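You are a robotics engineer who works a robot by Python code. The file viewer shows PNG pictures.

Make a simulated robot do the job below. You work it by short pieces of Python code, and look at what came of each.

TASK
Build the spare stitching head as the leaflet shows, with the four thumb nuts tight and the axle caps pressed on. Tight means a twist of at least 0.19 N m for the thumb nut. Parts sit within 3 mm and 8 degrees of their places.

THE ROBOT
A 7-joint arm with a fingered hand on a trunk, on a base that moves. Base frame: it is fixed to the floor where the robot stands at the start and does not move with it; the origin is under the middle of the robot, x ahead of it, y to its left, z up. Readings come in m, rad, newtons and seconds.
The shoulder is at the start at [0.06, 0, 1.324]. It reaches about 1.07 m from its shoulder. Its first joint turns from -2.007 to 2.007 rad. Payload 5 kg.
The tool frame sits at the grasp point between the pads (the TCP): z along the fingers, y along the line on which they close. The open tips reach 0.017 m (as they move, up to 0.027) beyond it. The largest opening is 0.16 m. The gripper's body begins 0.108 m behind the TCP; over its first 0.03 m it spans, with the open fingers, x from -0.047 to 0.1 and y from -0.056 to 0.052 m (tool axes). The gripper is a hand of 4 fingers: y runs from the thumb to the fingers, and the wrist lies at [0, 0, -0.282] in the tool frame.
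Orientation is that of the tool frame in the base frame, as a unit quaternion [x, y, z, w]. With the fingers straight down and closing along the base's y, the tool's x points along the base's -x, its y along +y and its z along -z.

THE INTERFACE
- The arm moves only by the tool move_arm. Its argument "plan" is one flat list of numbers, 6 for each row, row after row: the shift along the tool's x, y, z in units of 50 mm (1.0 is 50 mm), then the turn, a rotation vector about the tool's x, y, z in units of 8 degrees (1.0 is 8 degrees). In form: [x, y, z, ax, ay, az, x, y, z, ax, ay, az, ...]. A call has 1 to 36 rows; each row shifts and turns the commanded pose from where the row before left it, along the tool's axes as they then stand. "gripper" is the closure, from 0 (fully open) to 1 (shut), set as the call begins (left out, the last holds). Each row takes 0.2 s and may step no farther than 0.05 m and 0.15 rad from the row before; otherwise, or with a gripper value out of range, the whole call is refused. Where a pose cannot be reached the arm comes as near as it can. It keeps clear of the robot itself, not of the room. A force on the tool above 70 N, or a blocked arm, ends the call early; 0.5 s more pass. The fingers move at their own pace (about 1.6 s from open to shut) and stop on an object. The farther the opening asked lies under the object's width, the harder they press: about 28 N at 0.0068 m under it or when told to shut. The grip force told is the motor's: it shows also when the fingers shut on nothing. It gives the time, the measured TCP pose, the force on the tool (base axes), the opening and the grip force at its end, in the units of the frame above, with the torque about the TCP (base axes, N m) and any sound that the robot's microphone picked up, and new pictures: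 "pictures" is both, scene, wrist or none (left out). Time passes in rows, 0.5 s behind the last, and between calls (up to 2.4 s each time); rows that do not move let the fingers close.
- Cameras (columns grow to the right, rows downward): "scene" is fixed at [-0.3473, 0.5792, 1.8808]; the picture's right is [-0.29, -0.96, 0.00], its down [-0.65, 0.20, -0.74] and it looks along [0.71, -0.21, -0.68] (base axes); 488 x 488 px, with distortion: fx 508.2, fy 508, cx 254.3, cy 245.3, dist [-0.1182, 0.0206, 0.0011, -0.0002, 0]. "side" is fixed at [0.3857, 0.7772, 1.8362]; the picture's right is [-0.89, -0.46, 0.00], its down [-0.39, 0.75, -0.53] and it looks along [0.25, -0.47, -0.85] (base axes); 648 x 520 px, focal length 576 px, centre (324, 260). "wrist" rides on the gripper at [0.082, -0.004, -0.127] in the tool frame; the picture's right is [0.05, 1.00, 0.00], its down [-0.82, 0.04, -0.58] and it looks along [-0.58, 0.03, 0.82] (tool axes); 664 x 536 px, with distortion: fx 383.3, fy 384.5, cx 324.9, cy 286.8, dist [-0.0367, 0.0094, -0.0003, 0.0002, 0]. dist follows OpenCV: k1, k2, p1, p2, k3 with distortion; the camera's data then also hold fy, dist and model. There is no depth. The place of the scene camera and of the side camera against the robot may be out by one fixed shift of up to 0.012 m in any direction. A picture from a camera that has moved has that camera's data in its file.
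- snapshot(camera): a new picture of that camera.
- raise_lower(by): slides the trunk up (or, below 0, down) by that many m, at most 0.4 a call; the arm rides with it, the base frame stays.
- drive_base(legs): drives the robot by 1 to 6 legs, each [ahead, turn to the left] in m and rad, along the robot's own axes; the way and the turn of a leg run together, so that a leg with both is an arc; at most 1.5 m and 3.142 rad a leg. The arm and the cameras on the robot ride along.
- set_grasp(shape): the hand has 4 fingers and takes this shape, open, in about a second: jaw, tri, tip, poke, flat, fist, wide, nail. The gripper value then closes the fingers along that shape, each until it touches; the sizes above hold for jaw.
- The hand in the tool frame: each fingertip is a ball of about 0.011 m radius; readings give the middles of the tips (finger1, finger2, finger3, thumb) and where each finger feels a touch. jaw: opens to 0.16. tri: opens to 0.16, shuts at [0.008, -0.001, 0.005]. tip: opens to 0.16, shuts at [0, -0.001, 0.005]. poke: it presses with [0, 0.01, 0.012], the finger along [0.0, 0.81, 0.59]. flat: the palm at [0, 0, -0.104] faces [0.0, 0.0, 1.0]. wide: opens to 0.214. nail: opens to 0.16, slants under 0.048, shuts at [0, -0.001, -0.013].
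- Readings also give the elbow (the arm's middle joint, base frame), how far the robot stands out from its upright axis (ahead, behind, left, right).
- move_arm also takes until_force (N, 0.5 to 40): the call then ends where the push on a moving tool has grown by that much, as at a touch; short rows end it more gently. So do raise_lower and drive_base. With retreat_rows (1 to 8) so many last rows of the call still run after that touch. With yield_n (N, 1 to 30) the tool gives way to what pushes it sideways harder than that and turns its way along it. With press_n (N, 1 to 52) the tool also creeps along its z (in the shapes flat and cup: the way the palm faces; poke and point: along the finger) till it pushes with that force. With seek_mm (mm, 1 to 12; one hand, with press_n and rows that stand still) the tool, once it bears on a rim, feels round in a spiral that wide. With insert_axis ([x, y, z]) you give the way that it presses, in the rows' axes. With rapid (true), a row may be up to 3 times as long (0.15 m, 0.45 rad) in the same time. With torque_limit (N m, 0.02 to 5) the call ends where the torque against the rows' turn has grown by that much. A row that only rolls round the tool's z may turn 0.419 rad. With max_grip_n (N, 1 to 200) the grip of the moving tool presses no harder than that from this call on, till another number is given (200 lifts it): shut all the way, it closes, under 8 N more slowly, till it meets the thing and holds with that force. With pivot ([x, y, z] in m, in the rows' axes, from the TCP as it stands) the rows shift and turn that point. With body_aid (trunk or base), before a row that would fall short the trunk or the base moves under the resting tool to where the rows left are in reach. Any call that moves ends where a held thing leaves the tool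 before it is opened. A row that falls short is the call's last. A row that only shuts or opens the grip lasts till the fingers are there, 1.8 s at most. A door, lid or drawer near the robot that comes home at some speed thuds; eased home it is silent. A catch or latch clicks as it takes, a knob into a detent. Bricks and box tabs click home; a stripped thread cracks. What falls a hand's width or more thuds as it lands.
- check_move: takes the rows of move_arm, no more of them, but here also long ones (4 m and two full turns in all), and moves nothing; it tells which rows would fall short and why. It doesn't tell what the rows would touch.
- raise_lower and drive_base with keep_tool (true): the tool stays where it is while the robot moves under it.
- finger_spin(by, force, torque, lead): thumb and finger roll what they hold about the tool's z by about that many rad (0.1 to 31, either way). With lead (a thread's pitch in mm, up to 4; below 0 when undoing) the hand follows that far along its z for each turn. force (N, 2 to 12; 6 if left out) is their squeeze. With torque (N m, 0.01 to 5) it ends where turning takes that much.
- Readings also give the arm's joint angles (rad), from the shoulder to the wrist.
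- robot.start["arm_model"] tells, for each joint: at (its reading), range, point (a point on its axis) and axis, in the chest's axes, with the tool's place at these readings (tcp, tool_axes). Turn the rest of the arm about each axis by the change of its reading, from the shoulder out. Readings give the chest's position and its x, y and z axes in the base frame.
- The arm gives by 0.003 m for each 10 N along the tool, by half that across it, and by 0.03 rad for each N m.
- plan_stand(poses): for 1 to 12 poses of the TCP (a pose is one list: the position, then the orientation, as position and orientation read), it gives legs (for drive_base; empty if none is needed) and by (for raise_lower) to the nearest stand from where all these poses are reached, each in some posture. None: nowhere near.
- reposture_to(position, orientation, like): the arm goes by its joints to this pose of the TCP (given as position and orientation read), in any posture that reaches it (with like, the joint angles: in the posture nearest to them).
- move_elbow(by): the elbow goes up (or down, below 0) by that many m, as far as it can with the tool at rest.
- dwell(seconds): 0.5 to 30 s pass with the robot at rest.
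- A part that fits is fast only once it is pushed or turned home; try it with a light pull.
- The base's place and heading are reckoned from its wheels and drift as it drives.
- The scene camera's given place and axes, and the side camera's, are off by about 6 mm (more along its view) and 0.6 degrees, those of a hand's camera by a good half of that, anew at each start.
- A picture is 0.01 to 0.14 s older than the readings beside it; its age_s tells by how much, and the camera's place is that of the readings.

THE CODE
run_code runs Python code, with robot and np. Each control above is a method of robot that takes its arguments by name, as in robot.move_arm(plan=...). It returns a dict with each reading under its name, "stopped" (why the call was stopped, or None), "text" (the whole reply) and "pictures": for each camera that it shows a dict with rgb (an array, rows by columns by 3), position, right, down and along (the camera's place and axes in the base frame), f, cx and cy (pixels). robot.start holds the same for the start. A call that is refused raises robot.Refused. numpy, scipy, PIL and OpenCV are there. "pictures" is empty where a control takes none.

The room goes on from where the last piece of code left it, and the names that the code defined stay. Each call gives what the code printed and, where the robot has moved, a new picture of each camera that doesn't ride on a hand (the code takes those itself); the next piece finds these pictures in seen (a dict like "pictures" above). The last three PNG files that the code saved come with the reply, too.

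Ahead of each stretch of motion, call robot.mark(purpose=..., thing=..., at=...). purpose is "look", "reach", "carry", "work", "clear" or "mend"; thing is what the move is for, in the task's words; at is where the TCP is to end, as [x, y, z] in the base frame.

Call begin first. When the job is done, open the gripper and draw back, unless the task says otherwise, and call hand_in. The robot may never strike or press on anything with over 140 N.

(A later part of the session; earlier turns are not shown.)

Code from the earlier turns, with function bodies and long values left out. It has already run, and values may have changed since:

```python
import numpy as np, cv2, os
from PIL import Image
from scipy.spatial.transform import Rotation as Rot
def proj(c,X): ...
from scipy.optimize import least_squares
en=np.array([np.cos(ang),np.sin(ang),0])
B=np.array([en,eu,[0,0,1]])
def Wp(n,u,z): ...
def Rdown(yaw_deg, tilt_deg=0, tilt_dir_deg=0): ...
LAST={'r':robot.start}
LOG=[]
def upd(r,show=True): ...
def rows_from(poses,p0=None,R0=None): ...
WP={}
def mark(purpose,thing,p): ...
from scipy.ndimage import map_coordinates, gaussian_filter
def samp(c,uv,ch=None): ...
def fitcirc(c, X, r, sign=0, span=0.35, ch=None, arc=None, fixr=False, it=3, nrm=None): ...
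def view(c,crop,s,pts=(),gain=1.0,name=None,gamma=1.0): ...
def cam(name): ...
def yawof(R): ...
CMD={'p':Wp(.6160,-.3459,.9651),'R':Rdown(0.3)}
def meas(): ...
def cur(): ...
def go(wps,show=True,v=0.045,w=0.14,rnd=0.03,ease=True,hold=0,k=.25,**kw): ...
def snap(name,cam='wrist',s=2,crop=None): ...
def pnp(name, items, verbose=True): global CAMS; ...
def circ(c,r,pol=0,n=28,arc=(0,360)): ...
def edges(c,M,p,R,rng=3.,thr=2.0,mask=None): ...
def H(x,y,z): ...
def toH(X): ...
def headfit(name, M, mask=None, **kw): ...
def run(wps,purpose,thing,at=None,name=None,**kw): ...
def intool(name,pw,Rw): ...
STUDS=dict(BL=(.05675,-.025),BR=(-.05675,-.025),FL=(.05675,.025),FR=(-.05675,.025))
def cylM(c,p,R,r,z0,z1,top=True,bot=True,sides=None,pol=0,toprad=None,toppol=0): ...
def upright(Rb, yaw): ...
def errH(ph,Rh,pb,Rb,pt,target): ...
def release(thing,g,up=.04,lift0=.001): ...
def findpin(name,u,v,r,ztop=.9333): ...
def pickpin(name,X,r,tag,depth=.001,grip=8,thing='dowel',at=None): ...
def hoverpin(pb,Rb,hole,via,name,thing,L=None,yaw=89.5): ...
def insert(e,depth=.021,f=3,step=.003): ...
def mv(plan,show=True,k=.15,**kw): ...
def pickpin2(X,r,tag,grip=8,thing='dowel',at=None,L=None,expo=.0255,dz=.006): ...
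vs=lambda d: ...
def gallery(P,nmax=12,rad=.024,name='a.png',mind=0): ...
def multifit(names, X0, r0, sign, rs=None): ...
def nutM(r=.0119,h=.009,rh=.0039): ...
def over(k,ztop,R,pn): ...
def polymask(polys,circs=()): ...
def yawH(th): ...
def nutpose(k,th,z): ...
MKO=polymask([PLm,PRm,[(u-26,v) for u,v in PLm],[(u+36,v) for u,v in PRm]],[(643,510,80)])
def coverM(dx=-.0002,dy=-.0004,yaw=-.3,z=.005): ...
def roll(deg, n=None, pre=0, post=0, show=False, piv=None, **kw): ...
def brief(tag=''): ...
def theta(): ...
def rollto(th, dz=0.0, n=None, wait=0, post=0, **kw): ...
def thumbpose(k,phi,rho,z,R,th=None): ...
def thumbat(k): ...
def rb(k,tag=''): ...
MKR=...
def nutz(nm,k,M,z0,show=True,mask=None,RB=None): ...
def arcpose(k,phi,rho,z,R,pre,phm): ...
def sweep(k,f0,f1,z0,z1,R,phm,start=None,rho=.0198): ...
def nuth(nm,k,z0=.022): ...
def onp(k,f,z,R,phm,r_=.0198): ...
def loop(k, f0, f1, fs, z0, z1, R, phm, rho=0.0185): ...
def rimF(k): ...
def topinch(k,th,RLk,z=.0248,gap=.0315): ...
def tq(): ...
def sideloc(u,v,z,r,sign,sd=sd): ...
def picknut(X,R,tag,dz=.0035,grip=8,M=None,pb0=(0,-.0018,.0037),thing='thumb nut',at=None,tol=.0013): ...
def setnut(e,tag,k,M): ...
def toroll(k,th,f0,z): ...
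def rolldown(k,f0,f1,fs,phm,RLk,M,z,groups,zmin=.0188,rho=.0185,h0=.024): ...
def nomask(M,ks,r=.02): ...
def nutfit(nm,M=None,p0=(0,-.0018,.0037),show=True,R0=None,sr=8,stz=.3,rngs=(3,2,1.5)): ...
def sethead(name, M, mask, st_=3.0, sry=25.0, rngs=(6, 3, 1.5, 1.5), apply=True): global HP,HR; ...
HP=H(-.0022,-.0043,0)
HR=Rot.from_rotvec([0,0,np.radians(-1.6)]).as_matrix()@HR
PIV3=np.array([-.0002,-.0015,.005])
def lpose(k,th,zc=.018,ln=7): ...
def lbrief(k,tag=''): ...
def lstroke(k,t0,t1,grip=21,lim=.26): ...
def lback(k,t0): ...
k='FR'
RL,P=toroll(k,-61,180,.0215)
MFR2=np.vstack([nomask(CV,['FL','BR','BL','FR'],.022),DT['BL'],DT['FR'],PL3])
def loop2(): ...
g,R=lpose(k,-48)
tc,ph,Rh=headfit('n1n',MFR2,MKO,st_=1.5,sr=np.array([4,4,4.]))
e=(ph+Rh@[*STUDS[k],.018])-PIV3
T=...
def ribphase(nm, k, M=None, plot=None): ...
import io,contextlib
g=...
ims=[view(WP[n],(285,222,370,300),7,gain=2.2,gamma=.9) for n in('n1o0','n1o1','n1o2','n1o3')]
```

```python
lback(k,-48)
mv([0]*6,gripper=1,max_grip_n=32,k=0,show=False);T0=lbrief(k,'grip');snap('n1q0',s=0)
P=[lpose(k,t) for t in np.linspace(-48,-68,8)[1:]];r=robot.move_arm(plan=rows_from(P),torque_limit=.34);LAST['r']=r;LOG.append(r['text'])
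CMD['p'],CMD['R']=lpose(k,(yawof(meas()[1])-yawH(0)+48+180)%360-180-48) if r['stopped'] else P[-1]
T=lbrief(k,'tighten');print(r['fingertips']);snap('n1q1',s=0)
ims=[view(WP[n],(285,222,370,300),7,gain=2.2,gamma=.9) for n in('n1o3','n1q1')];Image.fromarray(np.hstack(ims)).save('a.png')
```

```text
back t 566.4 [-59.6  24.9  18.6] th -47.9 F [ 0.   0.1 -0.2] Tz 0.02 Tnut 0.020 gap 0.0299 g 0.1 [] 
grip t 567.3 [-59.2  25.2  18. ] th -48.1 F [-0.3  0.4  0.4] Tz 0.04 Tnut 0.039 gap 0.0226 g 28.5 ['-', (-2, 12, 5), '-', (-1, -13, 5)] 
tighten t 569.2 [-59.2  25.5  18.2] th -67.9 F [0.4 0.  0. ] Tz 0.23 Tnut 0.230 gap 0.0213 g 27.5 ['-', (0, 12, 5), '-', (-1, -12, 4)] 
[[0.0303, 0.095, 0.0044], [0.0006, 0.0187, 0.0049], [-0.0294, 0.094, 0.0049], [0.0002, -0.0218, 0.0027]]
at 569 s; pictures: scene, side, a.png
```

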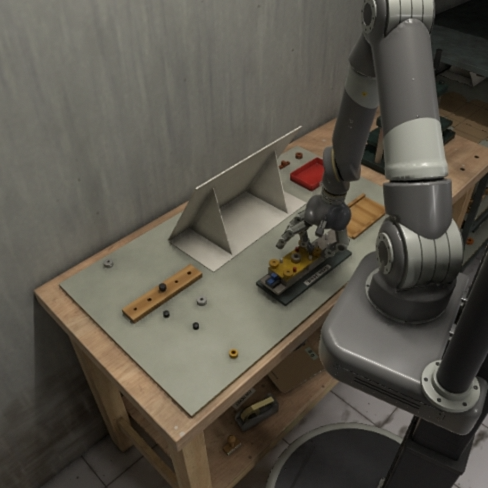

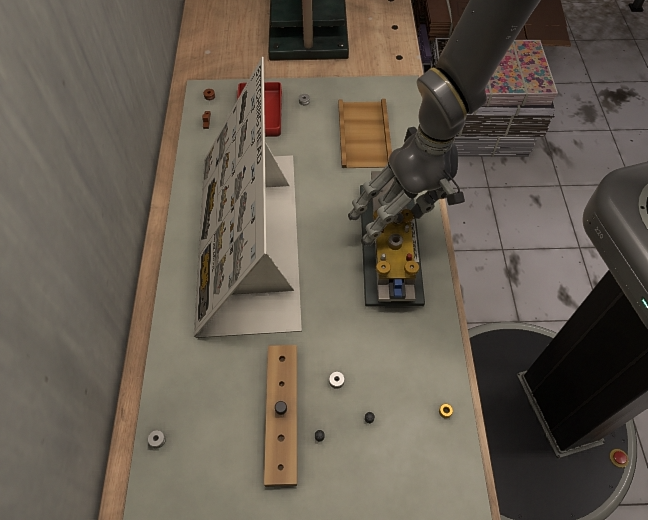

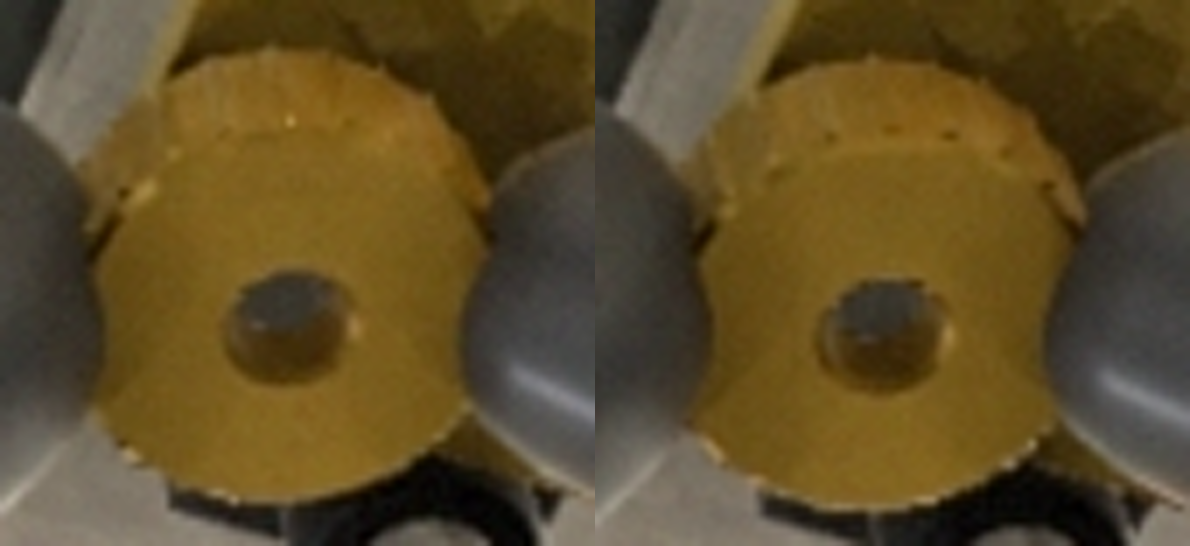

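```python
lback(k,-45)
mv([0]*6,gripper=1,max_grip_n=45,k=0,show=False);T0=lbrief(k,'grip');snap('n1r0',s=0)
P=[lpose(k,t) for t in np.linspace(-45,-69,6)[1:]];r=robot.move_arm(plan=rows_from(P),torque_limit=.26);LAST['r']=r;LOG.append(r['text'])
CMD['p'],CMD['R']=lpose(k,(yawof(meas()[1])-yawH(0)+48+180)%360-180-48) if r['stopped'] else P[-1]
T=lbrief(k,'tighten');print(r['fingertips'],r['stopped']);snap('n1r1',s=0)
ims=[view(WP[n],(285,222,370,300),7,gain=2.2,gamma=.9) for n in('n1q1','n1r1')];Image.fromarray(np.hstack(ims)).save('a.png')
```

```text
back t 571.3 [-58.9  26.6  19. ] th -45.0 F [0.3 0.1 0.3] Tz -0.01 Tnut -0.010 gap 0.0308 g 0.0 [] 
grip t 572.2 [-58.5  26.5  18.5] th -45.2 F [-0.4  1.1 -0.6] Tz 0.05 Tnut 0.049 gap 0.022 g 27.6 ['-', (-1, 12, 5), '-', (0, -14, 5)] 
tighten t 573.6 [-58.4  26.6  18.6] th -68.6 F [ 1.6  1.8 -1. ] Tz 0.21 Tnut 0.207 gap 0.0221 g 28.1 ['-', (0, 12, 6), '-', (1, -13, 4)] 
[[0.0294, 0.0935, 0.0043], [0.0, 0.0186, 0.0052], [-0.029, 0.0944, 0.0043], [-0.0001, -0.0221, 0.0026]] None
at 574 s; pictures: scene, side, a.png
```

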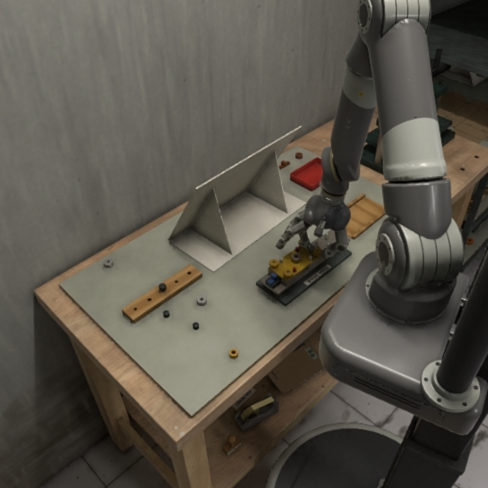

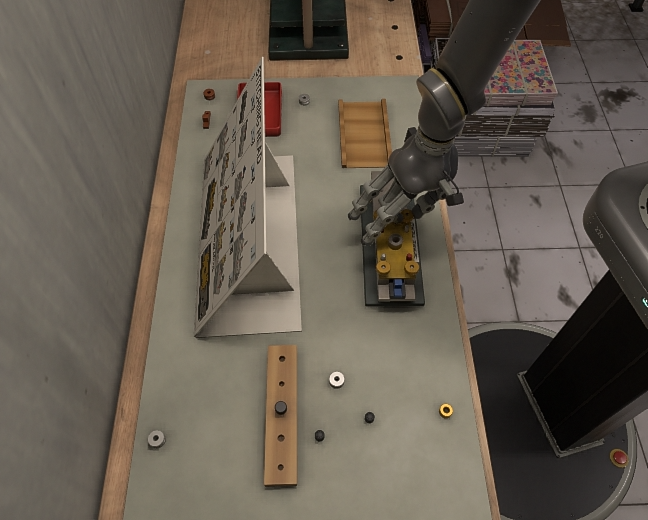

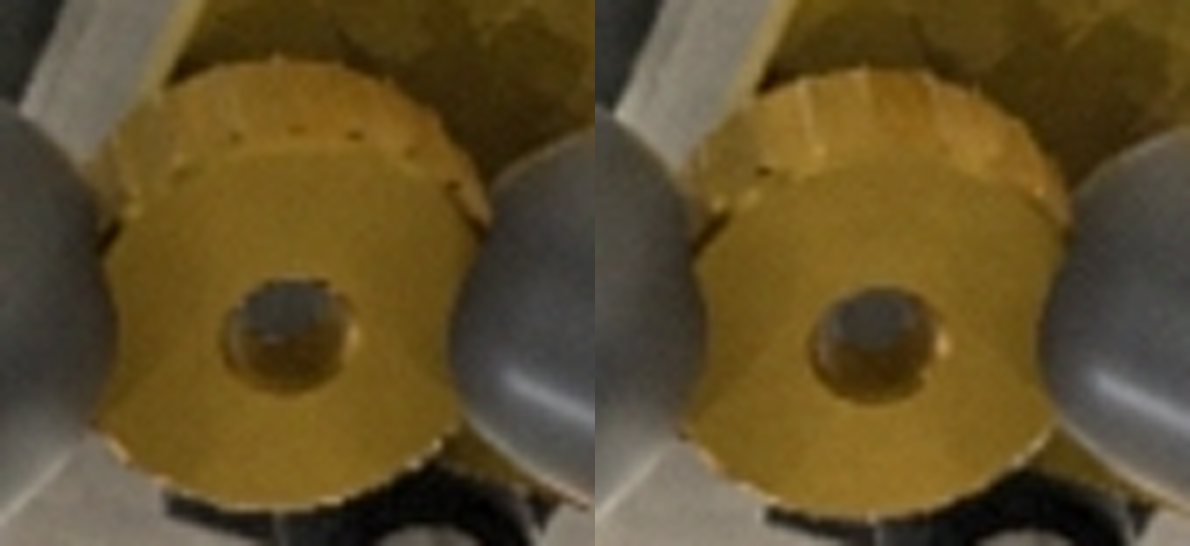

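```python
def strip(nm,k,a_from,a_to):
    c=CAMS[nm];s=np.array(STUDS[k]);X,rr,e=fitcirc(c,H(*s,.0213),.0039,1,span=.22);cen=toH(X)
    a=np.radians(np.arange(a_from,a_to,.1));zs=np.linspace(-.0115,.002,110)
    P=np.stack([np.stack([cen[0]+.0122*np.cos(a),cen[1]+.0122*np.sin(a),0*a+cen[2]+z],1) for z in zs]);uv=proj(c,HP+P.reshape(-1,3)@HR.T).reshape(len(zs),len(a),2).astype(np.float32)
    im=cv2.remap(c['rgb'],uv[...,0],uv[...,1],cv2.INTER_CUBIC).astype(float).mean(2)
    im=im-gaussian_filter(im,(0,60));im=np.clip(128+im*14,0,255).astype(np.uint8);im=np.dstack([im]*3)
    for t in np.arange(np.ceil(a_from/15)*15,a_to,15): cv2.line(im,(int((t-a_from)*10),100),(int((t-a_from)*10),110),(255,0,0),1)
    cv2.putText(im,nm,(3,14),0,.5,(255,255,0),1);return im
ims=[]
for nm in('n1k','n1l','n1n','n1o0','n1o1','n1o2','n1o3','n1q0','n1q1','n1r0','n1r1'):
    with contextlib.redirect_stdout(io.StringIO()): headfit(nm,MFR2,MKO|MKR if nm in('n1k','n1l') else MKO,st_=2,sr=np.array([4,4,4.]))
    ims.append(strip(nm,'FR',-25,90))
Image.fromarray(np.vstack(ims)).save('a.png')
```

```text
at 574 s; pictures: a.png
```

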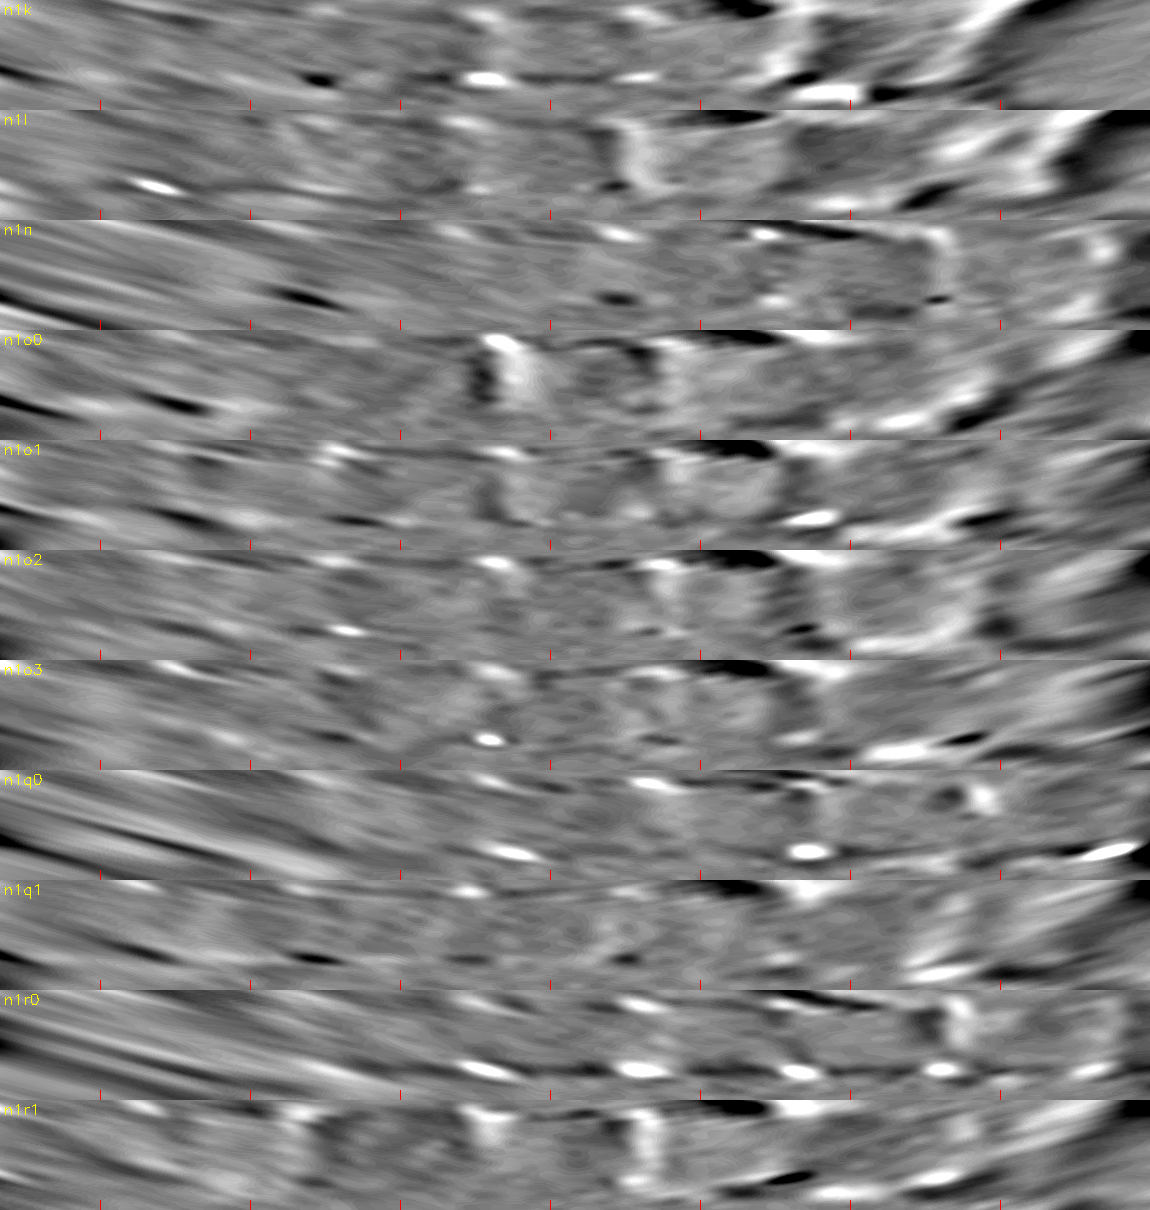

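```python
t=-69
for j in range(4):
    mv(rows_from([lpose(k,t-3),lpose(k,t-6)]),k=0,show=False,torque_limit=.17);t-=6
    T=lbrief(k,'on');snap('n1s%d'%j,s=0)
    if T>=.29 or LAST['r']['stopped']: break
ims=[]
for nm in['n1r1']+['n1s%d'%i for i in range(j+1)]:
    with contextlib.redirect_stdout(io.StringIO()): headfit(nm,MFR2,MKO,st_=2,sr=np.array([4,4,4.]))
    ims.append(strip(nm,'FR',-40,75))
Image.fromarray(np.vstack(ims)).save('a.png');snap('n1t');0
```

```text
on t 574.5 [-58.4  26.4  18.8] th -75.0 F [ 0.6  0.9 -0.1] Tz 0.27 Tnut 0.268 gap 0.022 g 28.0 ['-', (-1, 12, 5), '-', (1, -13, 4)] 
on t 575.2 [-58.5  26.5  18.5] th -80.5 F [0.1 0.6 0.8] Tz 0.33 Tnut 0.329 gap 0.022 g 28.2 ['-', (-1, 12, 5), '-', (1, -13, 4)]
at 575 s; pictures: scene, side, a.png, n1t.png
```

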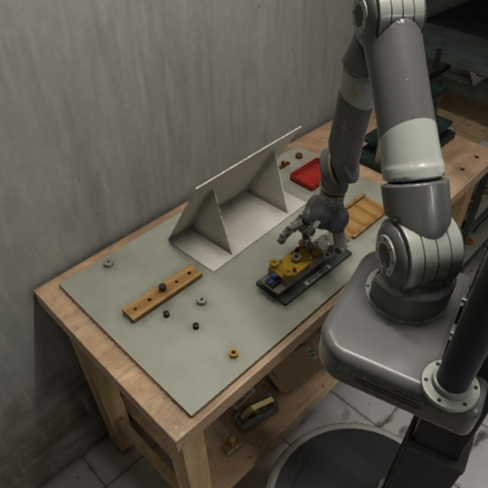

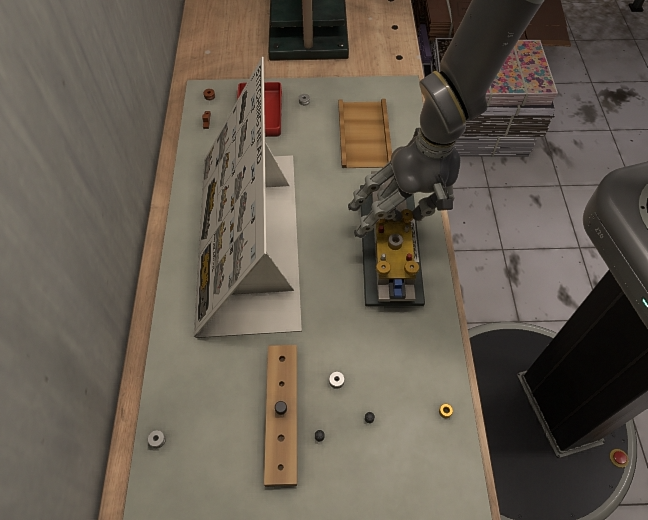

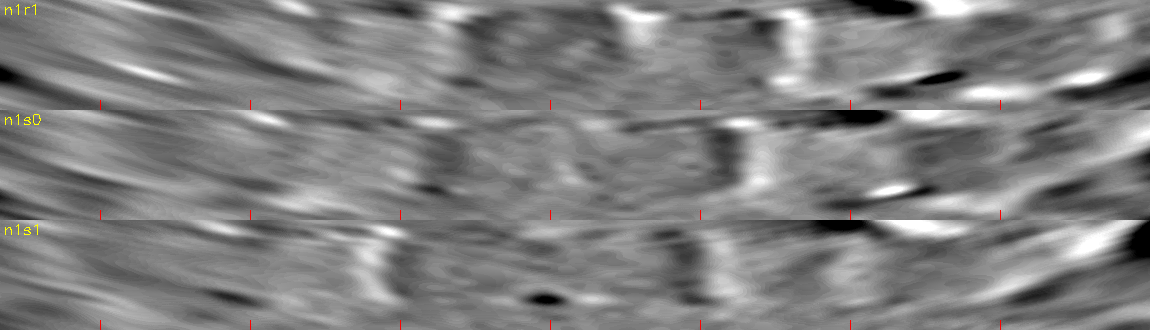

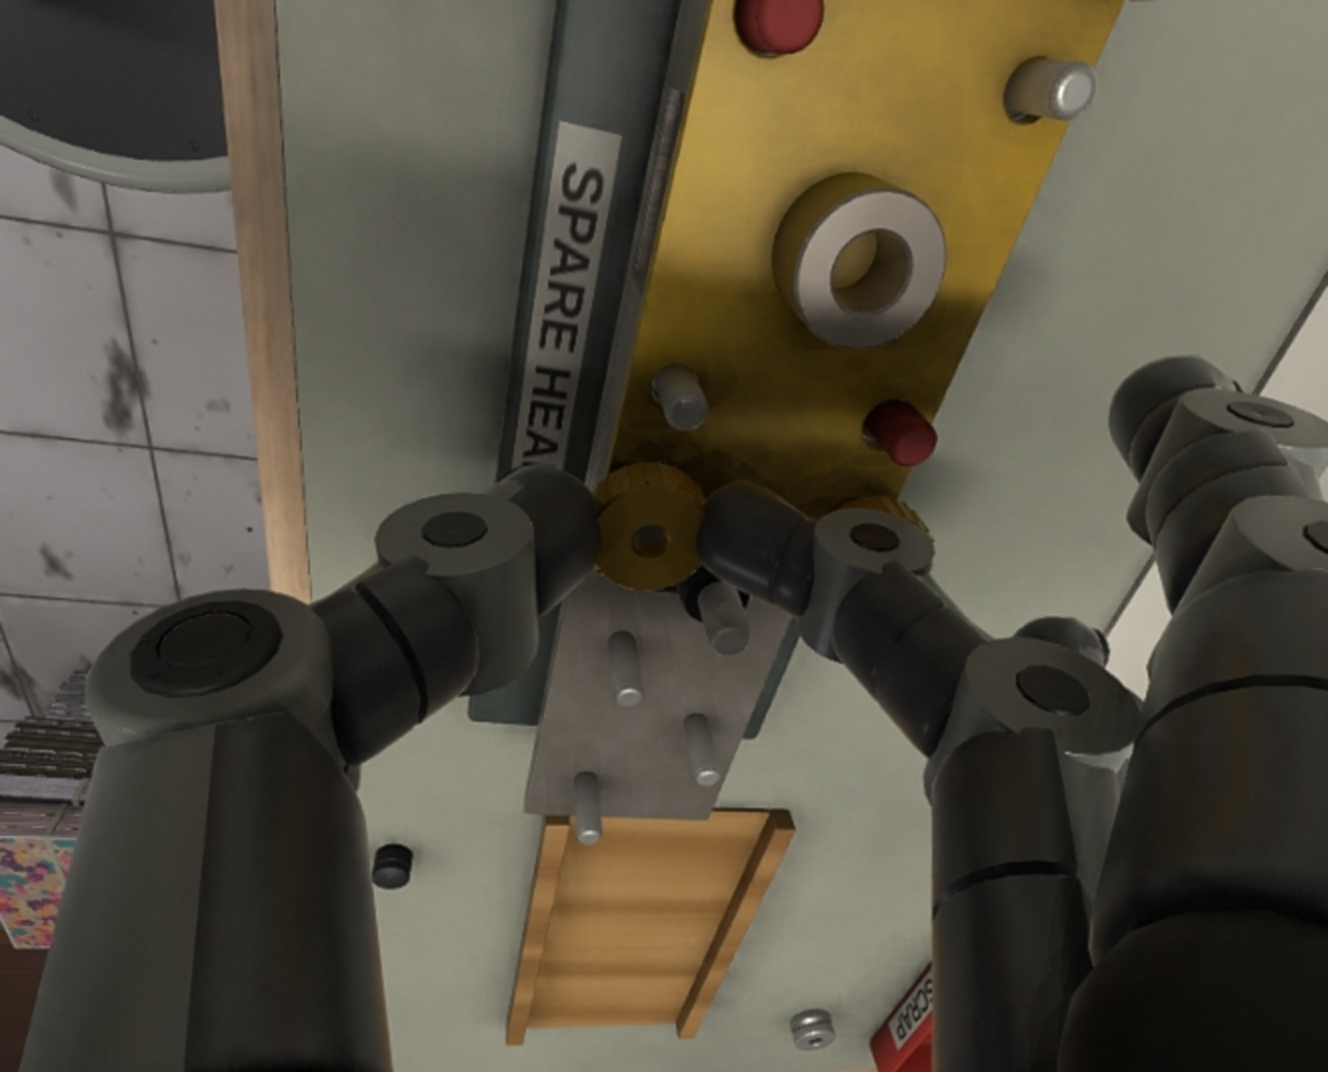

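```python
names=['n1s1']
for j,gN in enumerate((18,11,5)):
    mv([0]*6,gripper=1,max_grip_n=gN,k=0,show=False);lbrief(k,'ease');snap('n1u%d'%j,s=0);names.append('n1u%d'%j)
ims=[]
for nm in names:
    with contextlib.redirect_stdout(io.StringIO()): headfit(nm,MFR2,MKO,st_=2,sr=np.array([4,4,4.]))
    ims.append(strip(nm,'FR',-40,75))
Image.fromarray(np.vstack(ims)).save('a.png')
ims=[view(WP[n],(285,222,370,300),7,gain=2.2,gamma=.9) for n in names];Image.fromarray(np.vstack([np.hstack(ims[:2]),np.hstack(ims[2:])])).save('b.png')
```

```text
ease t 575.8 [-58.6  26.5  18.6] th -80.5 F [1.2 1.5 0.5] Tz 0.27 Tnut 0.267 gap 0.0216 g 18.9 ['-', (-1, 12, 5), '-', (1, -13, 4)] 
ease t 576.5 [-58.7  26.5  18.9] th -80.8 F [-0.5  0.1  1. ] Tz 0.19 Tnut 0.190 gap 0.0212 g 11.9 ['-', (-1, 12, 5), '-', (1, -13, 5)] 
ease t 577.2 [-58.3  24.9  18.4] th -80.8 F [ 0.4 -0.2  0.9] Tz 0.15 Tnut 0.151 gap 0.0214 g 5.5 ['-', (0, 12, 5), '-', (1, -13, 5)]
at 577 s; pictures: scene, side, a.png, b.png
```

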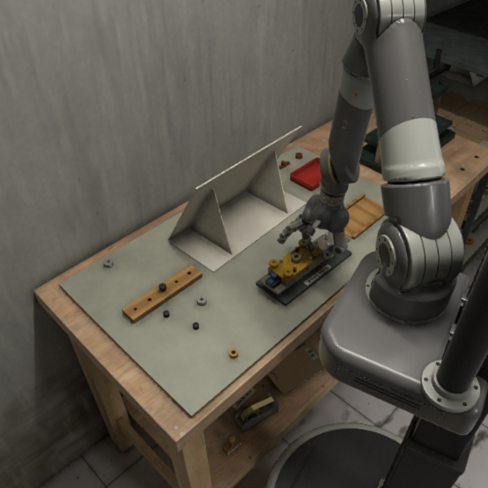

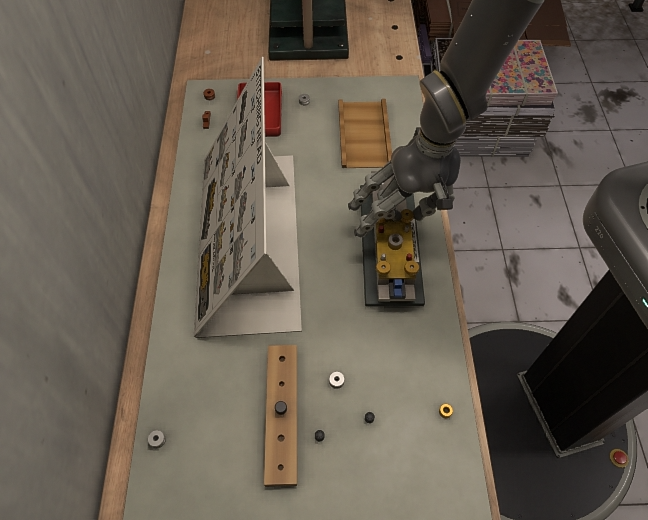

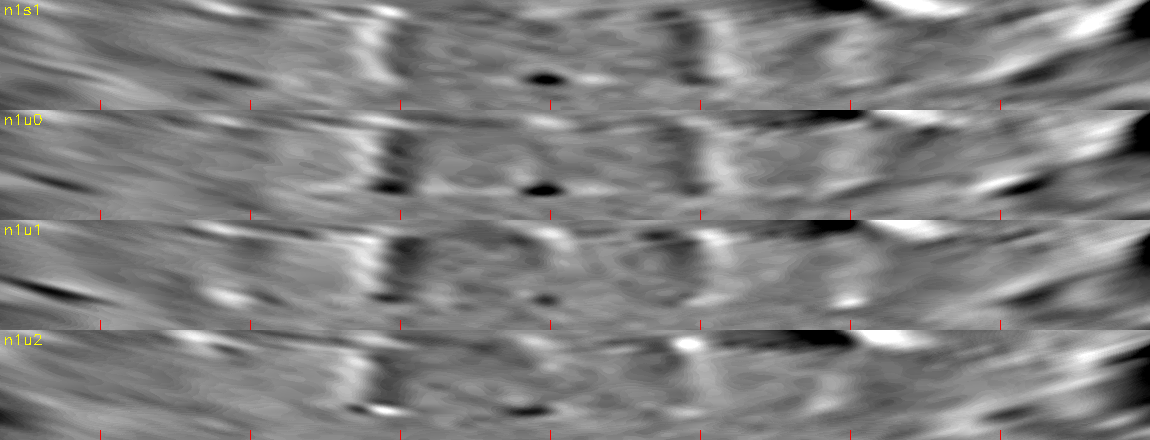

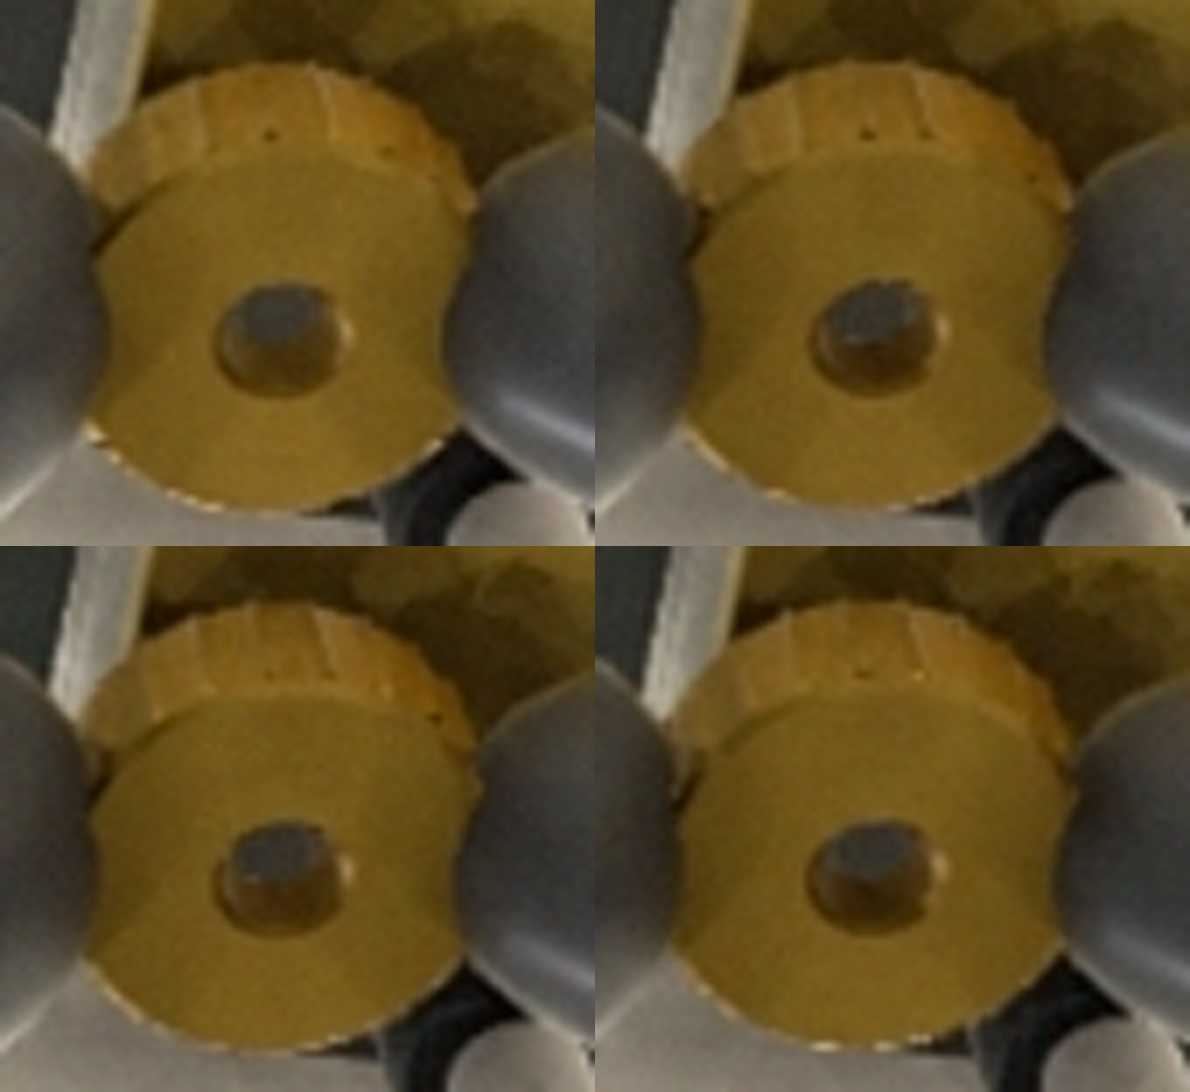

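```python
PARTS={'bush':Wp(.5203,.2075,.904),'r1':Wp(.699,.1487,.905),'c2':Wp(.6475,.214,.904),'c3':Wp(.7295,.241,.904),'c1':Wp(.4953,-.3593,.904),'plug':Wp(.791,.2,.927)}
gallery({'bush':PARTS['bush']},8,.018,'a.png');print()
gallery({'r1':PARTS['r1']},8,.02,'b.png',mind=35);print()
gallery({k_:PARTS[k_] for k_ in('c1','c2','c3')},12,.015,'c.png')
```

```text
n3c bush 0.215 55 | n3d bush 0.239 49 | n3a bush 0.241 49 | n3k bush 0.329 56 | n3i bush 0.332 57 | n3j bush 0.332 57 | n3m bush 0.332 59 | n3h bush 0.339 58 | 
n1c r1 0.154 48 | d2 r1 0.174 39 | n1d r1 0.179 43 | n1a r1 0.183 41 | f2a r1 0.218 52 | f1 r1 0.236 48 | e2a r1 0.243 58 | f2b r1 0.246 46 | 
f2a c3 0.169 33 | n3c c2 0.177 46 | f1 c3 0.187 29 | n3d c3 0.189 48 | n3a c3 0.191 47 | f1 c2 0.193 44 | e2a c3 0.193 43 | f2b c3 0.196 28 | e2a c2 0.201 54 | n3d c2 0.202 40 | f2b c2 0.203 42 | n3a c2 0.204 39 |
at 577 s; pictures: a.png, b.png, c.png
```

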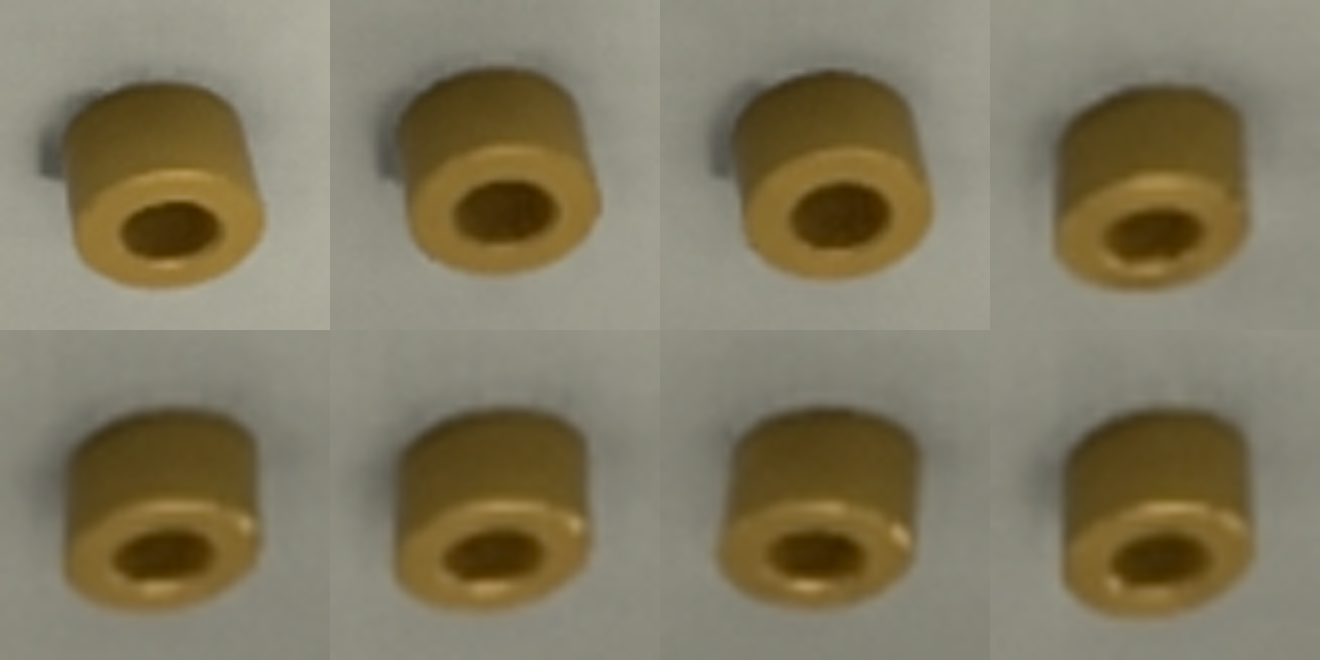

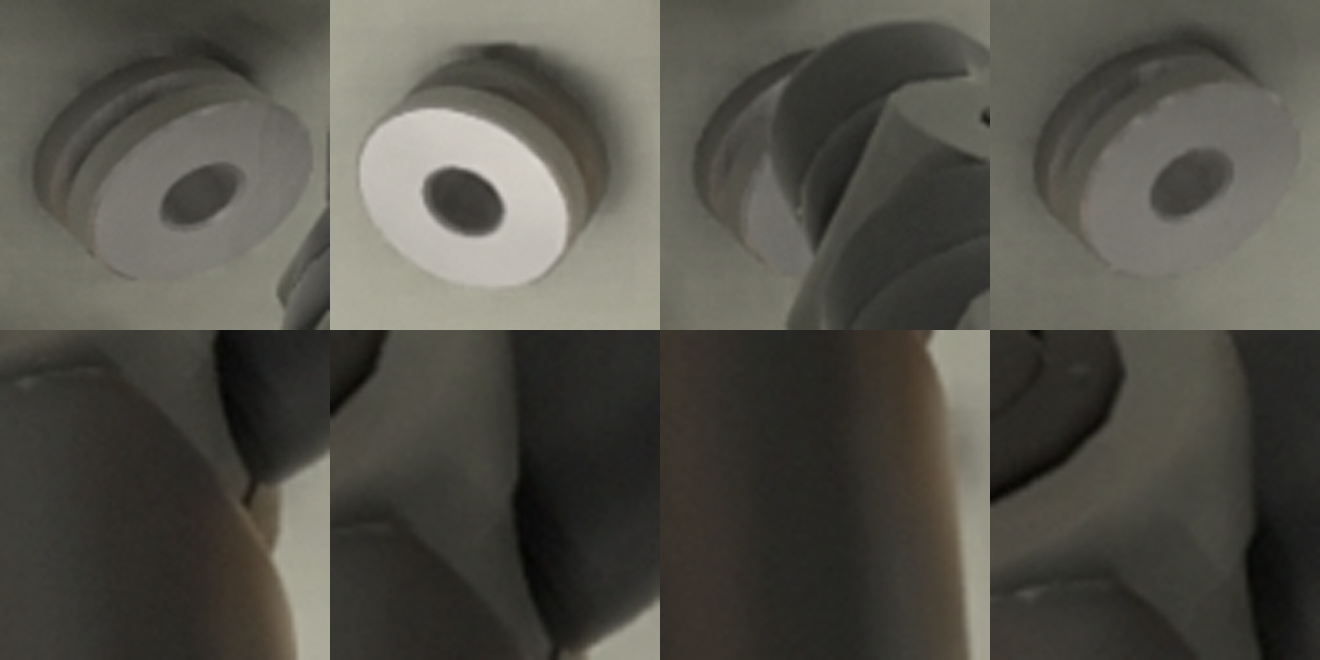

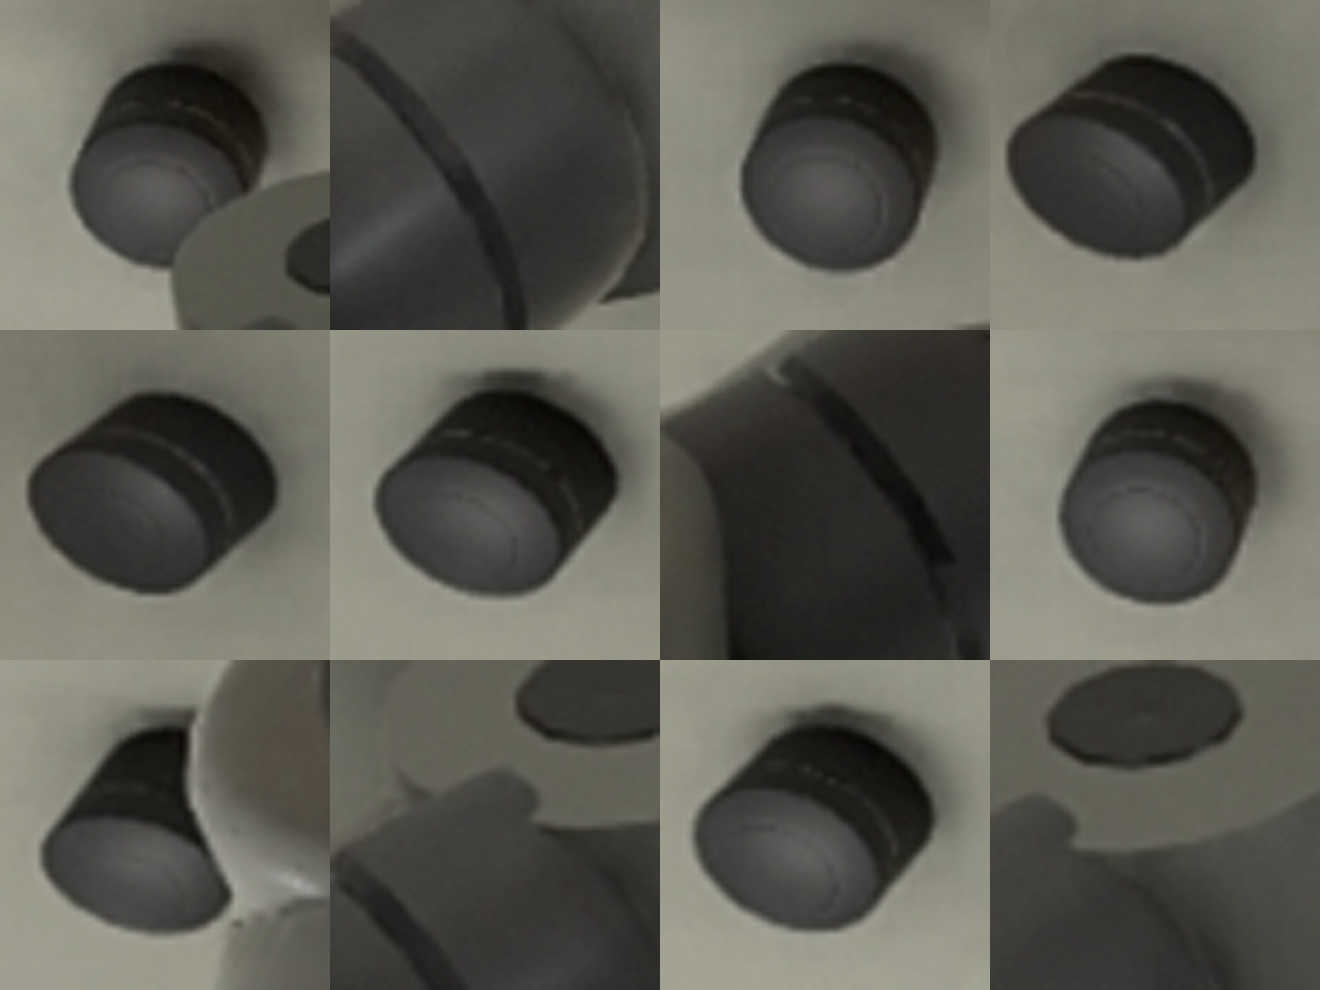

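```python
MAT=.8917
def cylfit(names,X0,r0,h0,hole=None,pol=0):
    x=np.array([0,0,r0*1000,h0*1000,(hole or 0)*1000]+[0,0]*len(names),float);b0=np.r_[X0[:2],MAT]
    def mod(c,x,nref=None):
        M=cylM(c,b0,np.eye(3),r0,0,h0,pol=pol,sides=(.002,h0-.002));M=M.copy()
        M[:,:2]*=x[2]/1000/r0;M[:,2]*=x[3]/1000/h0
        if hole: M=np.vstack([M,circ((0,0,x[3]/1000),x[4]/1000,1,20)])
        return M
    for rg in(4,2,1.5):
        D=[]
        for i,k_ in enumerate(names):
            c=cam(k_);q,n,ok,wg=edges(c,mod(c,x),b0+np.r_[x[:2]+x[5+2*i:7+2*i],0]/1000,np.eye(3),rg);D.append((c,q,n,ok,wg))
        def f(x):
            return np.concatenate([((proj(c,b0+np.r_[x[:2]+x[5+2*i:7+2*i],0]/1000+mod(c,x)[ok,:3])-q[ok])*n[ok]).sum(1)*wg[ok] for i,(c,q,n,ok,wg) in enumerate(D)]+[x[5:]/1.5,[1e-3*(x[4]-(hole or 0)*1000)]])
        s=least_squares(f,x,loss='cauchy',f_scale=.5);x=s.x
    print(B@(b0+np.r_[x[:2],0]/1000),'d %.2f h %.2f hole %.2f'%(2*x[2],x[3],2*x[4]),'med %.2f'%np.median(np.abs(s.fun)));return b0+np.r_[x[:2],x[3]]/1000
PARTS['bush']=cylfit(['n3c','n3d','n3a'],PARTS['bush'],.010,.012,.0055)
PARTS['r1']=cylfit(['n1c','d2','n1a','n2a','n3a'],PARTS['r1'],.012,.013,.0048)
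PARTS['c3']=cylfit(['f1','n3d','n3a','e2a','f2b'],PARTS['c3'],.0075,.012,pol=1)
PARTS['c2']=cylfit(['f2b','n4e','n2h'],PARTS['c2'],.0075,.012,pol=1)
PARTS['c1']=cylfit(['n1t','cv2','n2v'],PARTS['c1'],.0075,.012,pol=1)
gallery({'plug':PARTS['plug']},8,.026,'a.png')
```

```text
[0.5208 0.2078 0.8917] d 20.80 h 12.05 hole 10.67 med 0.10
[0.6981 0.1479 0.8917] d 25.09 h 13.85 hole 9.65 med 0.28
[0.7305 0.2408 0.8917] d 15.81 h 11.28 hole -0.00 med 0.06
[0.6476 0.214  0.8917] d 15.66 h 11.34 hole 0.00 med 0.06
[ 0.4931 -0.3655  0.8917] d 15.38 h 11.66 hole -0.00 med 0.10
i2a plug 0.1 27 | d2 plug 0.129 16 | d1 plug 0.149 13 | d3 plug 0.161 13 | f2a plug 0.181 46 | f1 plug 0.199 40 | e2a plug 0.205 53 | f2b plug 0.209 38 |
at 577 s; pictures: a.png
```

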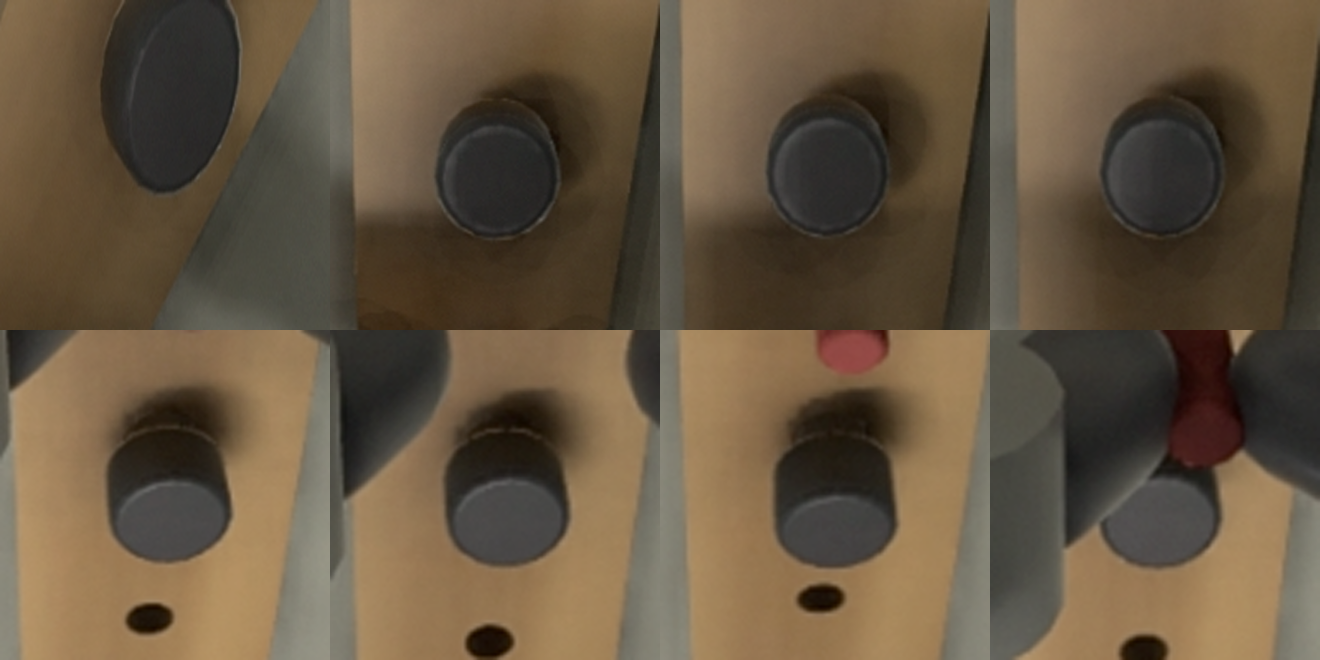

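```python
p,R=cur();mark('clear','thumb nut',p+[0,0,.055])
mv(rows_from([(p+[0,0,2e-5],R),(p+[0,0,.002],R),(p+[0,0,.008],R),(p+[0,0,.02],R)]),gripper=1-.027/.16,k=0,show=False);lbrief('FR','open')
go([(p+[0,0,.055],Rdown(97))],v=.025,k=.2,show=False)
snap('n1v',s=0)
upd(robot.set_grasp(shape='nail'))
Rb_=Rdown(93);X=PARTS['bush'];gB=np.r_[X[:2],MAT]-Rb_@[0,-.002,0]
run([(Wp(.53,.15,1.03),Rb_),(gB+[0,0,.075],Rb_),(gB+[0,0,.035],Rb_)],'reach','brass bush',at=gB,gripper=1-.033/.16,max_grip_n=8,k=.15)
snap('u1');print(LAST['r']['fingertips'])
```

```text
open t 578.9 [-59.6  26.2  38.6] th -81.1 F [ 0.8 -0.3 -0.3] Tz 0.00 Tnut 0.000 gap 0.027 g 0.2 [] 
t 580.9 nuz [ 0.5542 -0.1417  1.0321] yaw 96.60 cmd-meas [ 1.4  1.5 -0.5] 0.32 zax [0.0017 0.0011] F [-0.6  0.1 -0.2] T [ 0.03 -0.01 -0.01] gap 0.1601 grip 0.0 stopped: None
   tips [0.0, 0.0905, 0.0067] [0.0, -0.0874, 0.0061] q [0.454, 0.452, -0.354, 2.309, 0.244, 0.499, -1.114] 
t 583.6 nuz [0.5209 0.2063 0.9281] yaw 93.01 cmd-meas [ 1.9  1.6 -1.4] -0.01 zax [-0.004  -0.0049] F [-0.7  0.  -0.2] T [-0.02 -0.01  0.  ] gap 0.0346 grip 0.1 stopped: None
   tips [0.0001, 0.0271, -0.0121] [0.0, -0.0346, -0.0123] q [-0.302, 0.679, -0.082, 2.4, 0.595, 0.099, -0.215] 
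[[0.0299, 0.1244, -0.0153], [0.0001, 0.0271, -0.0121], [-0.0297, 0.1217, -0.0118], [0.0, -0.0346, -0.0123]]
at 584 s; pictures: scene, side, u1.png
```

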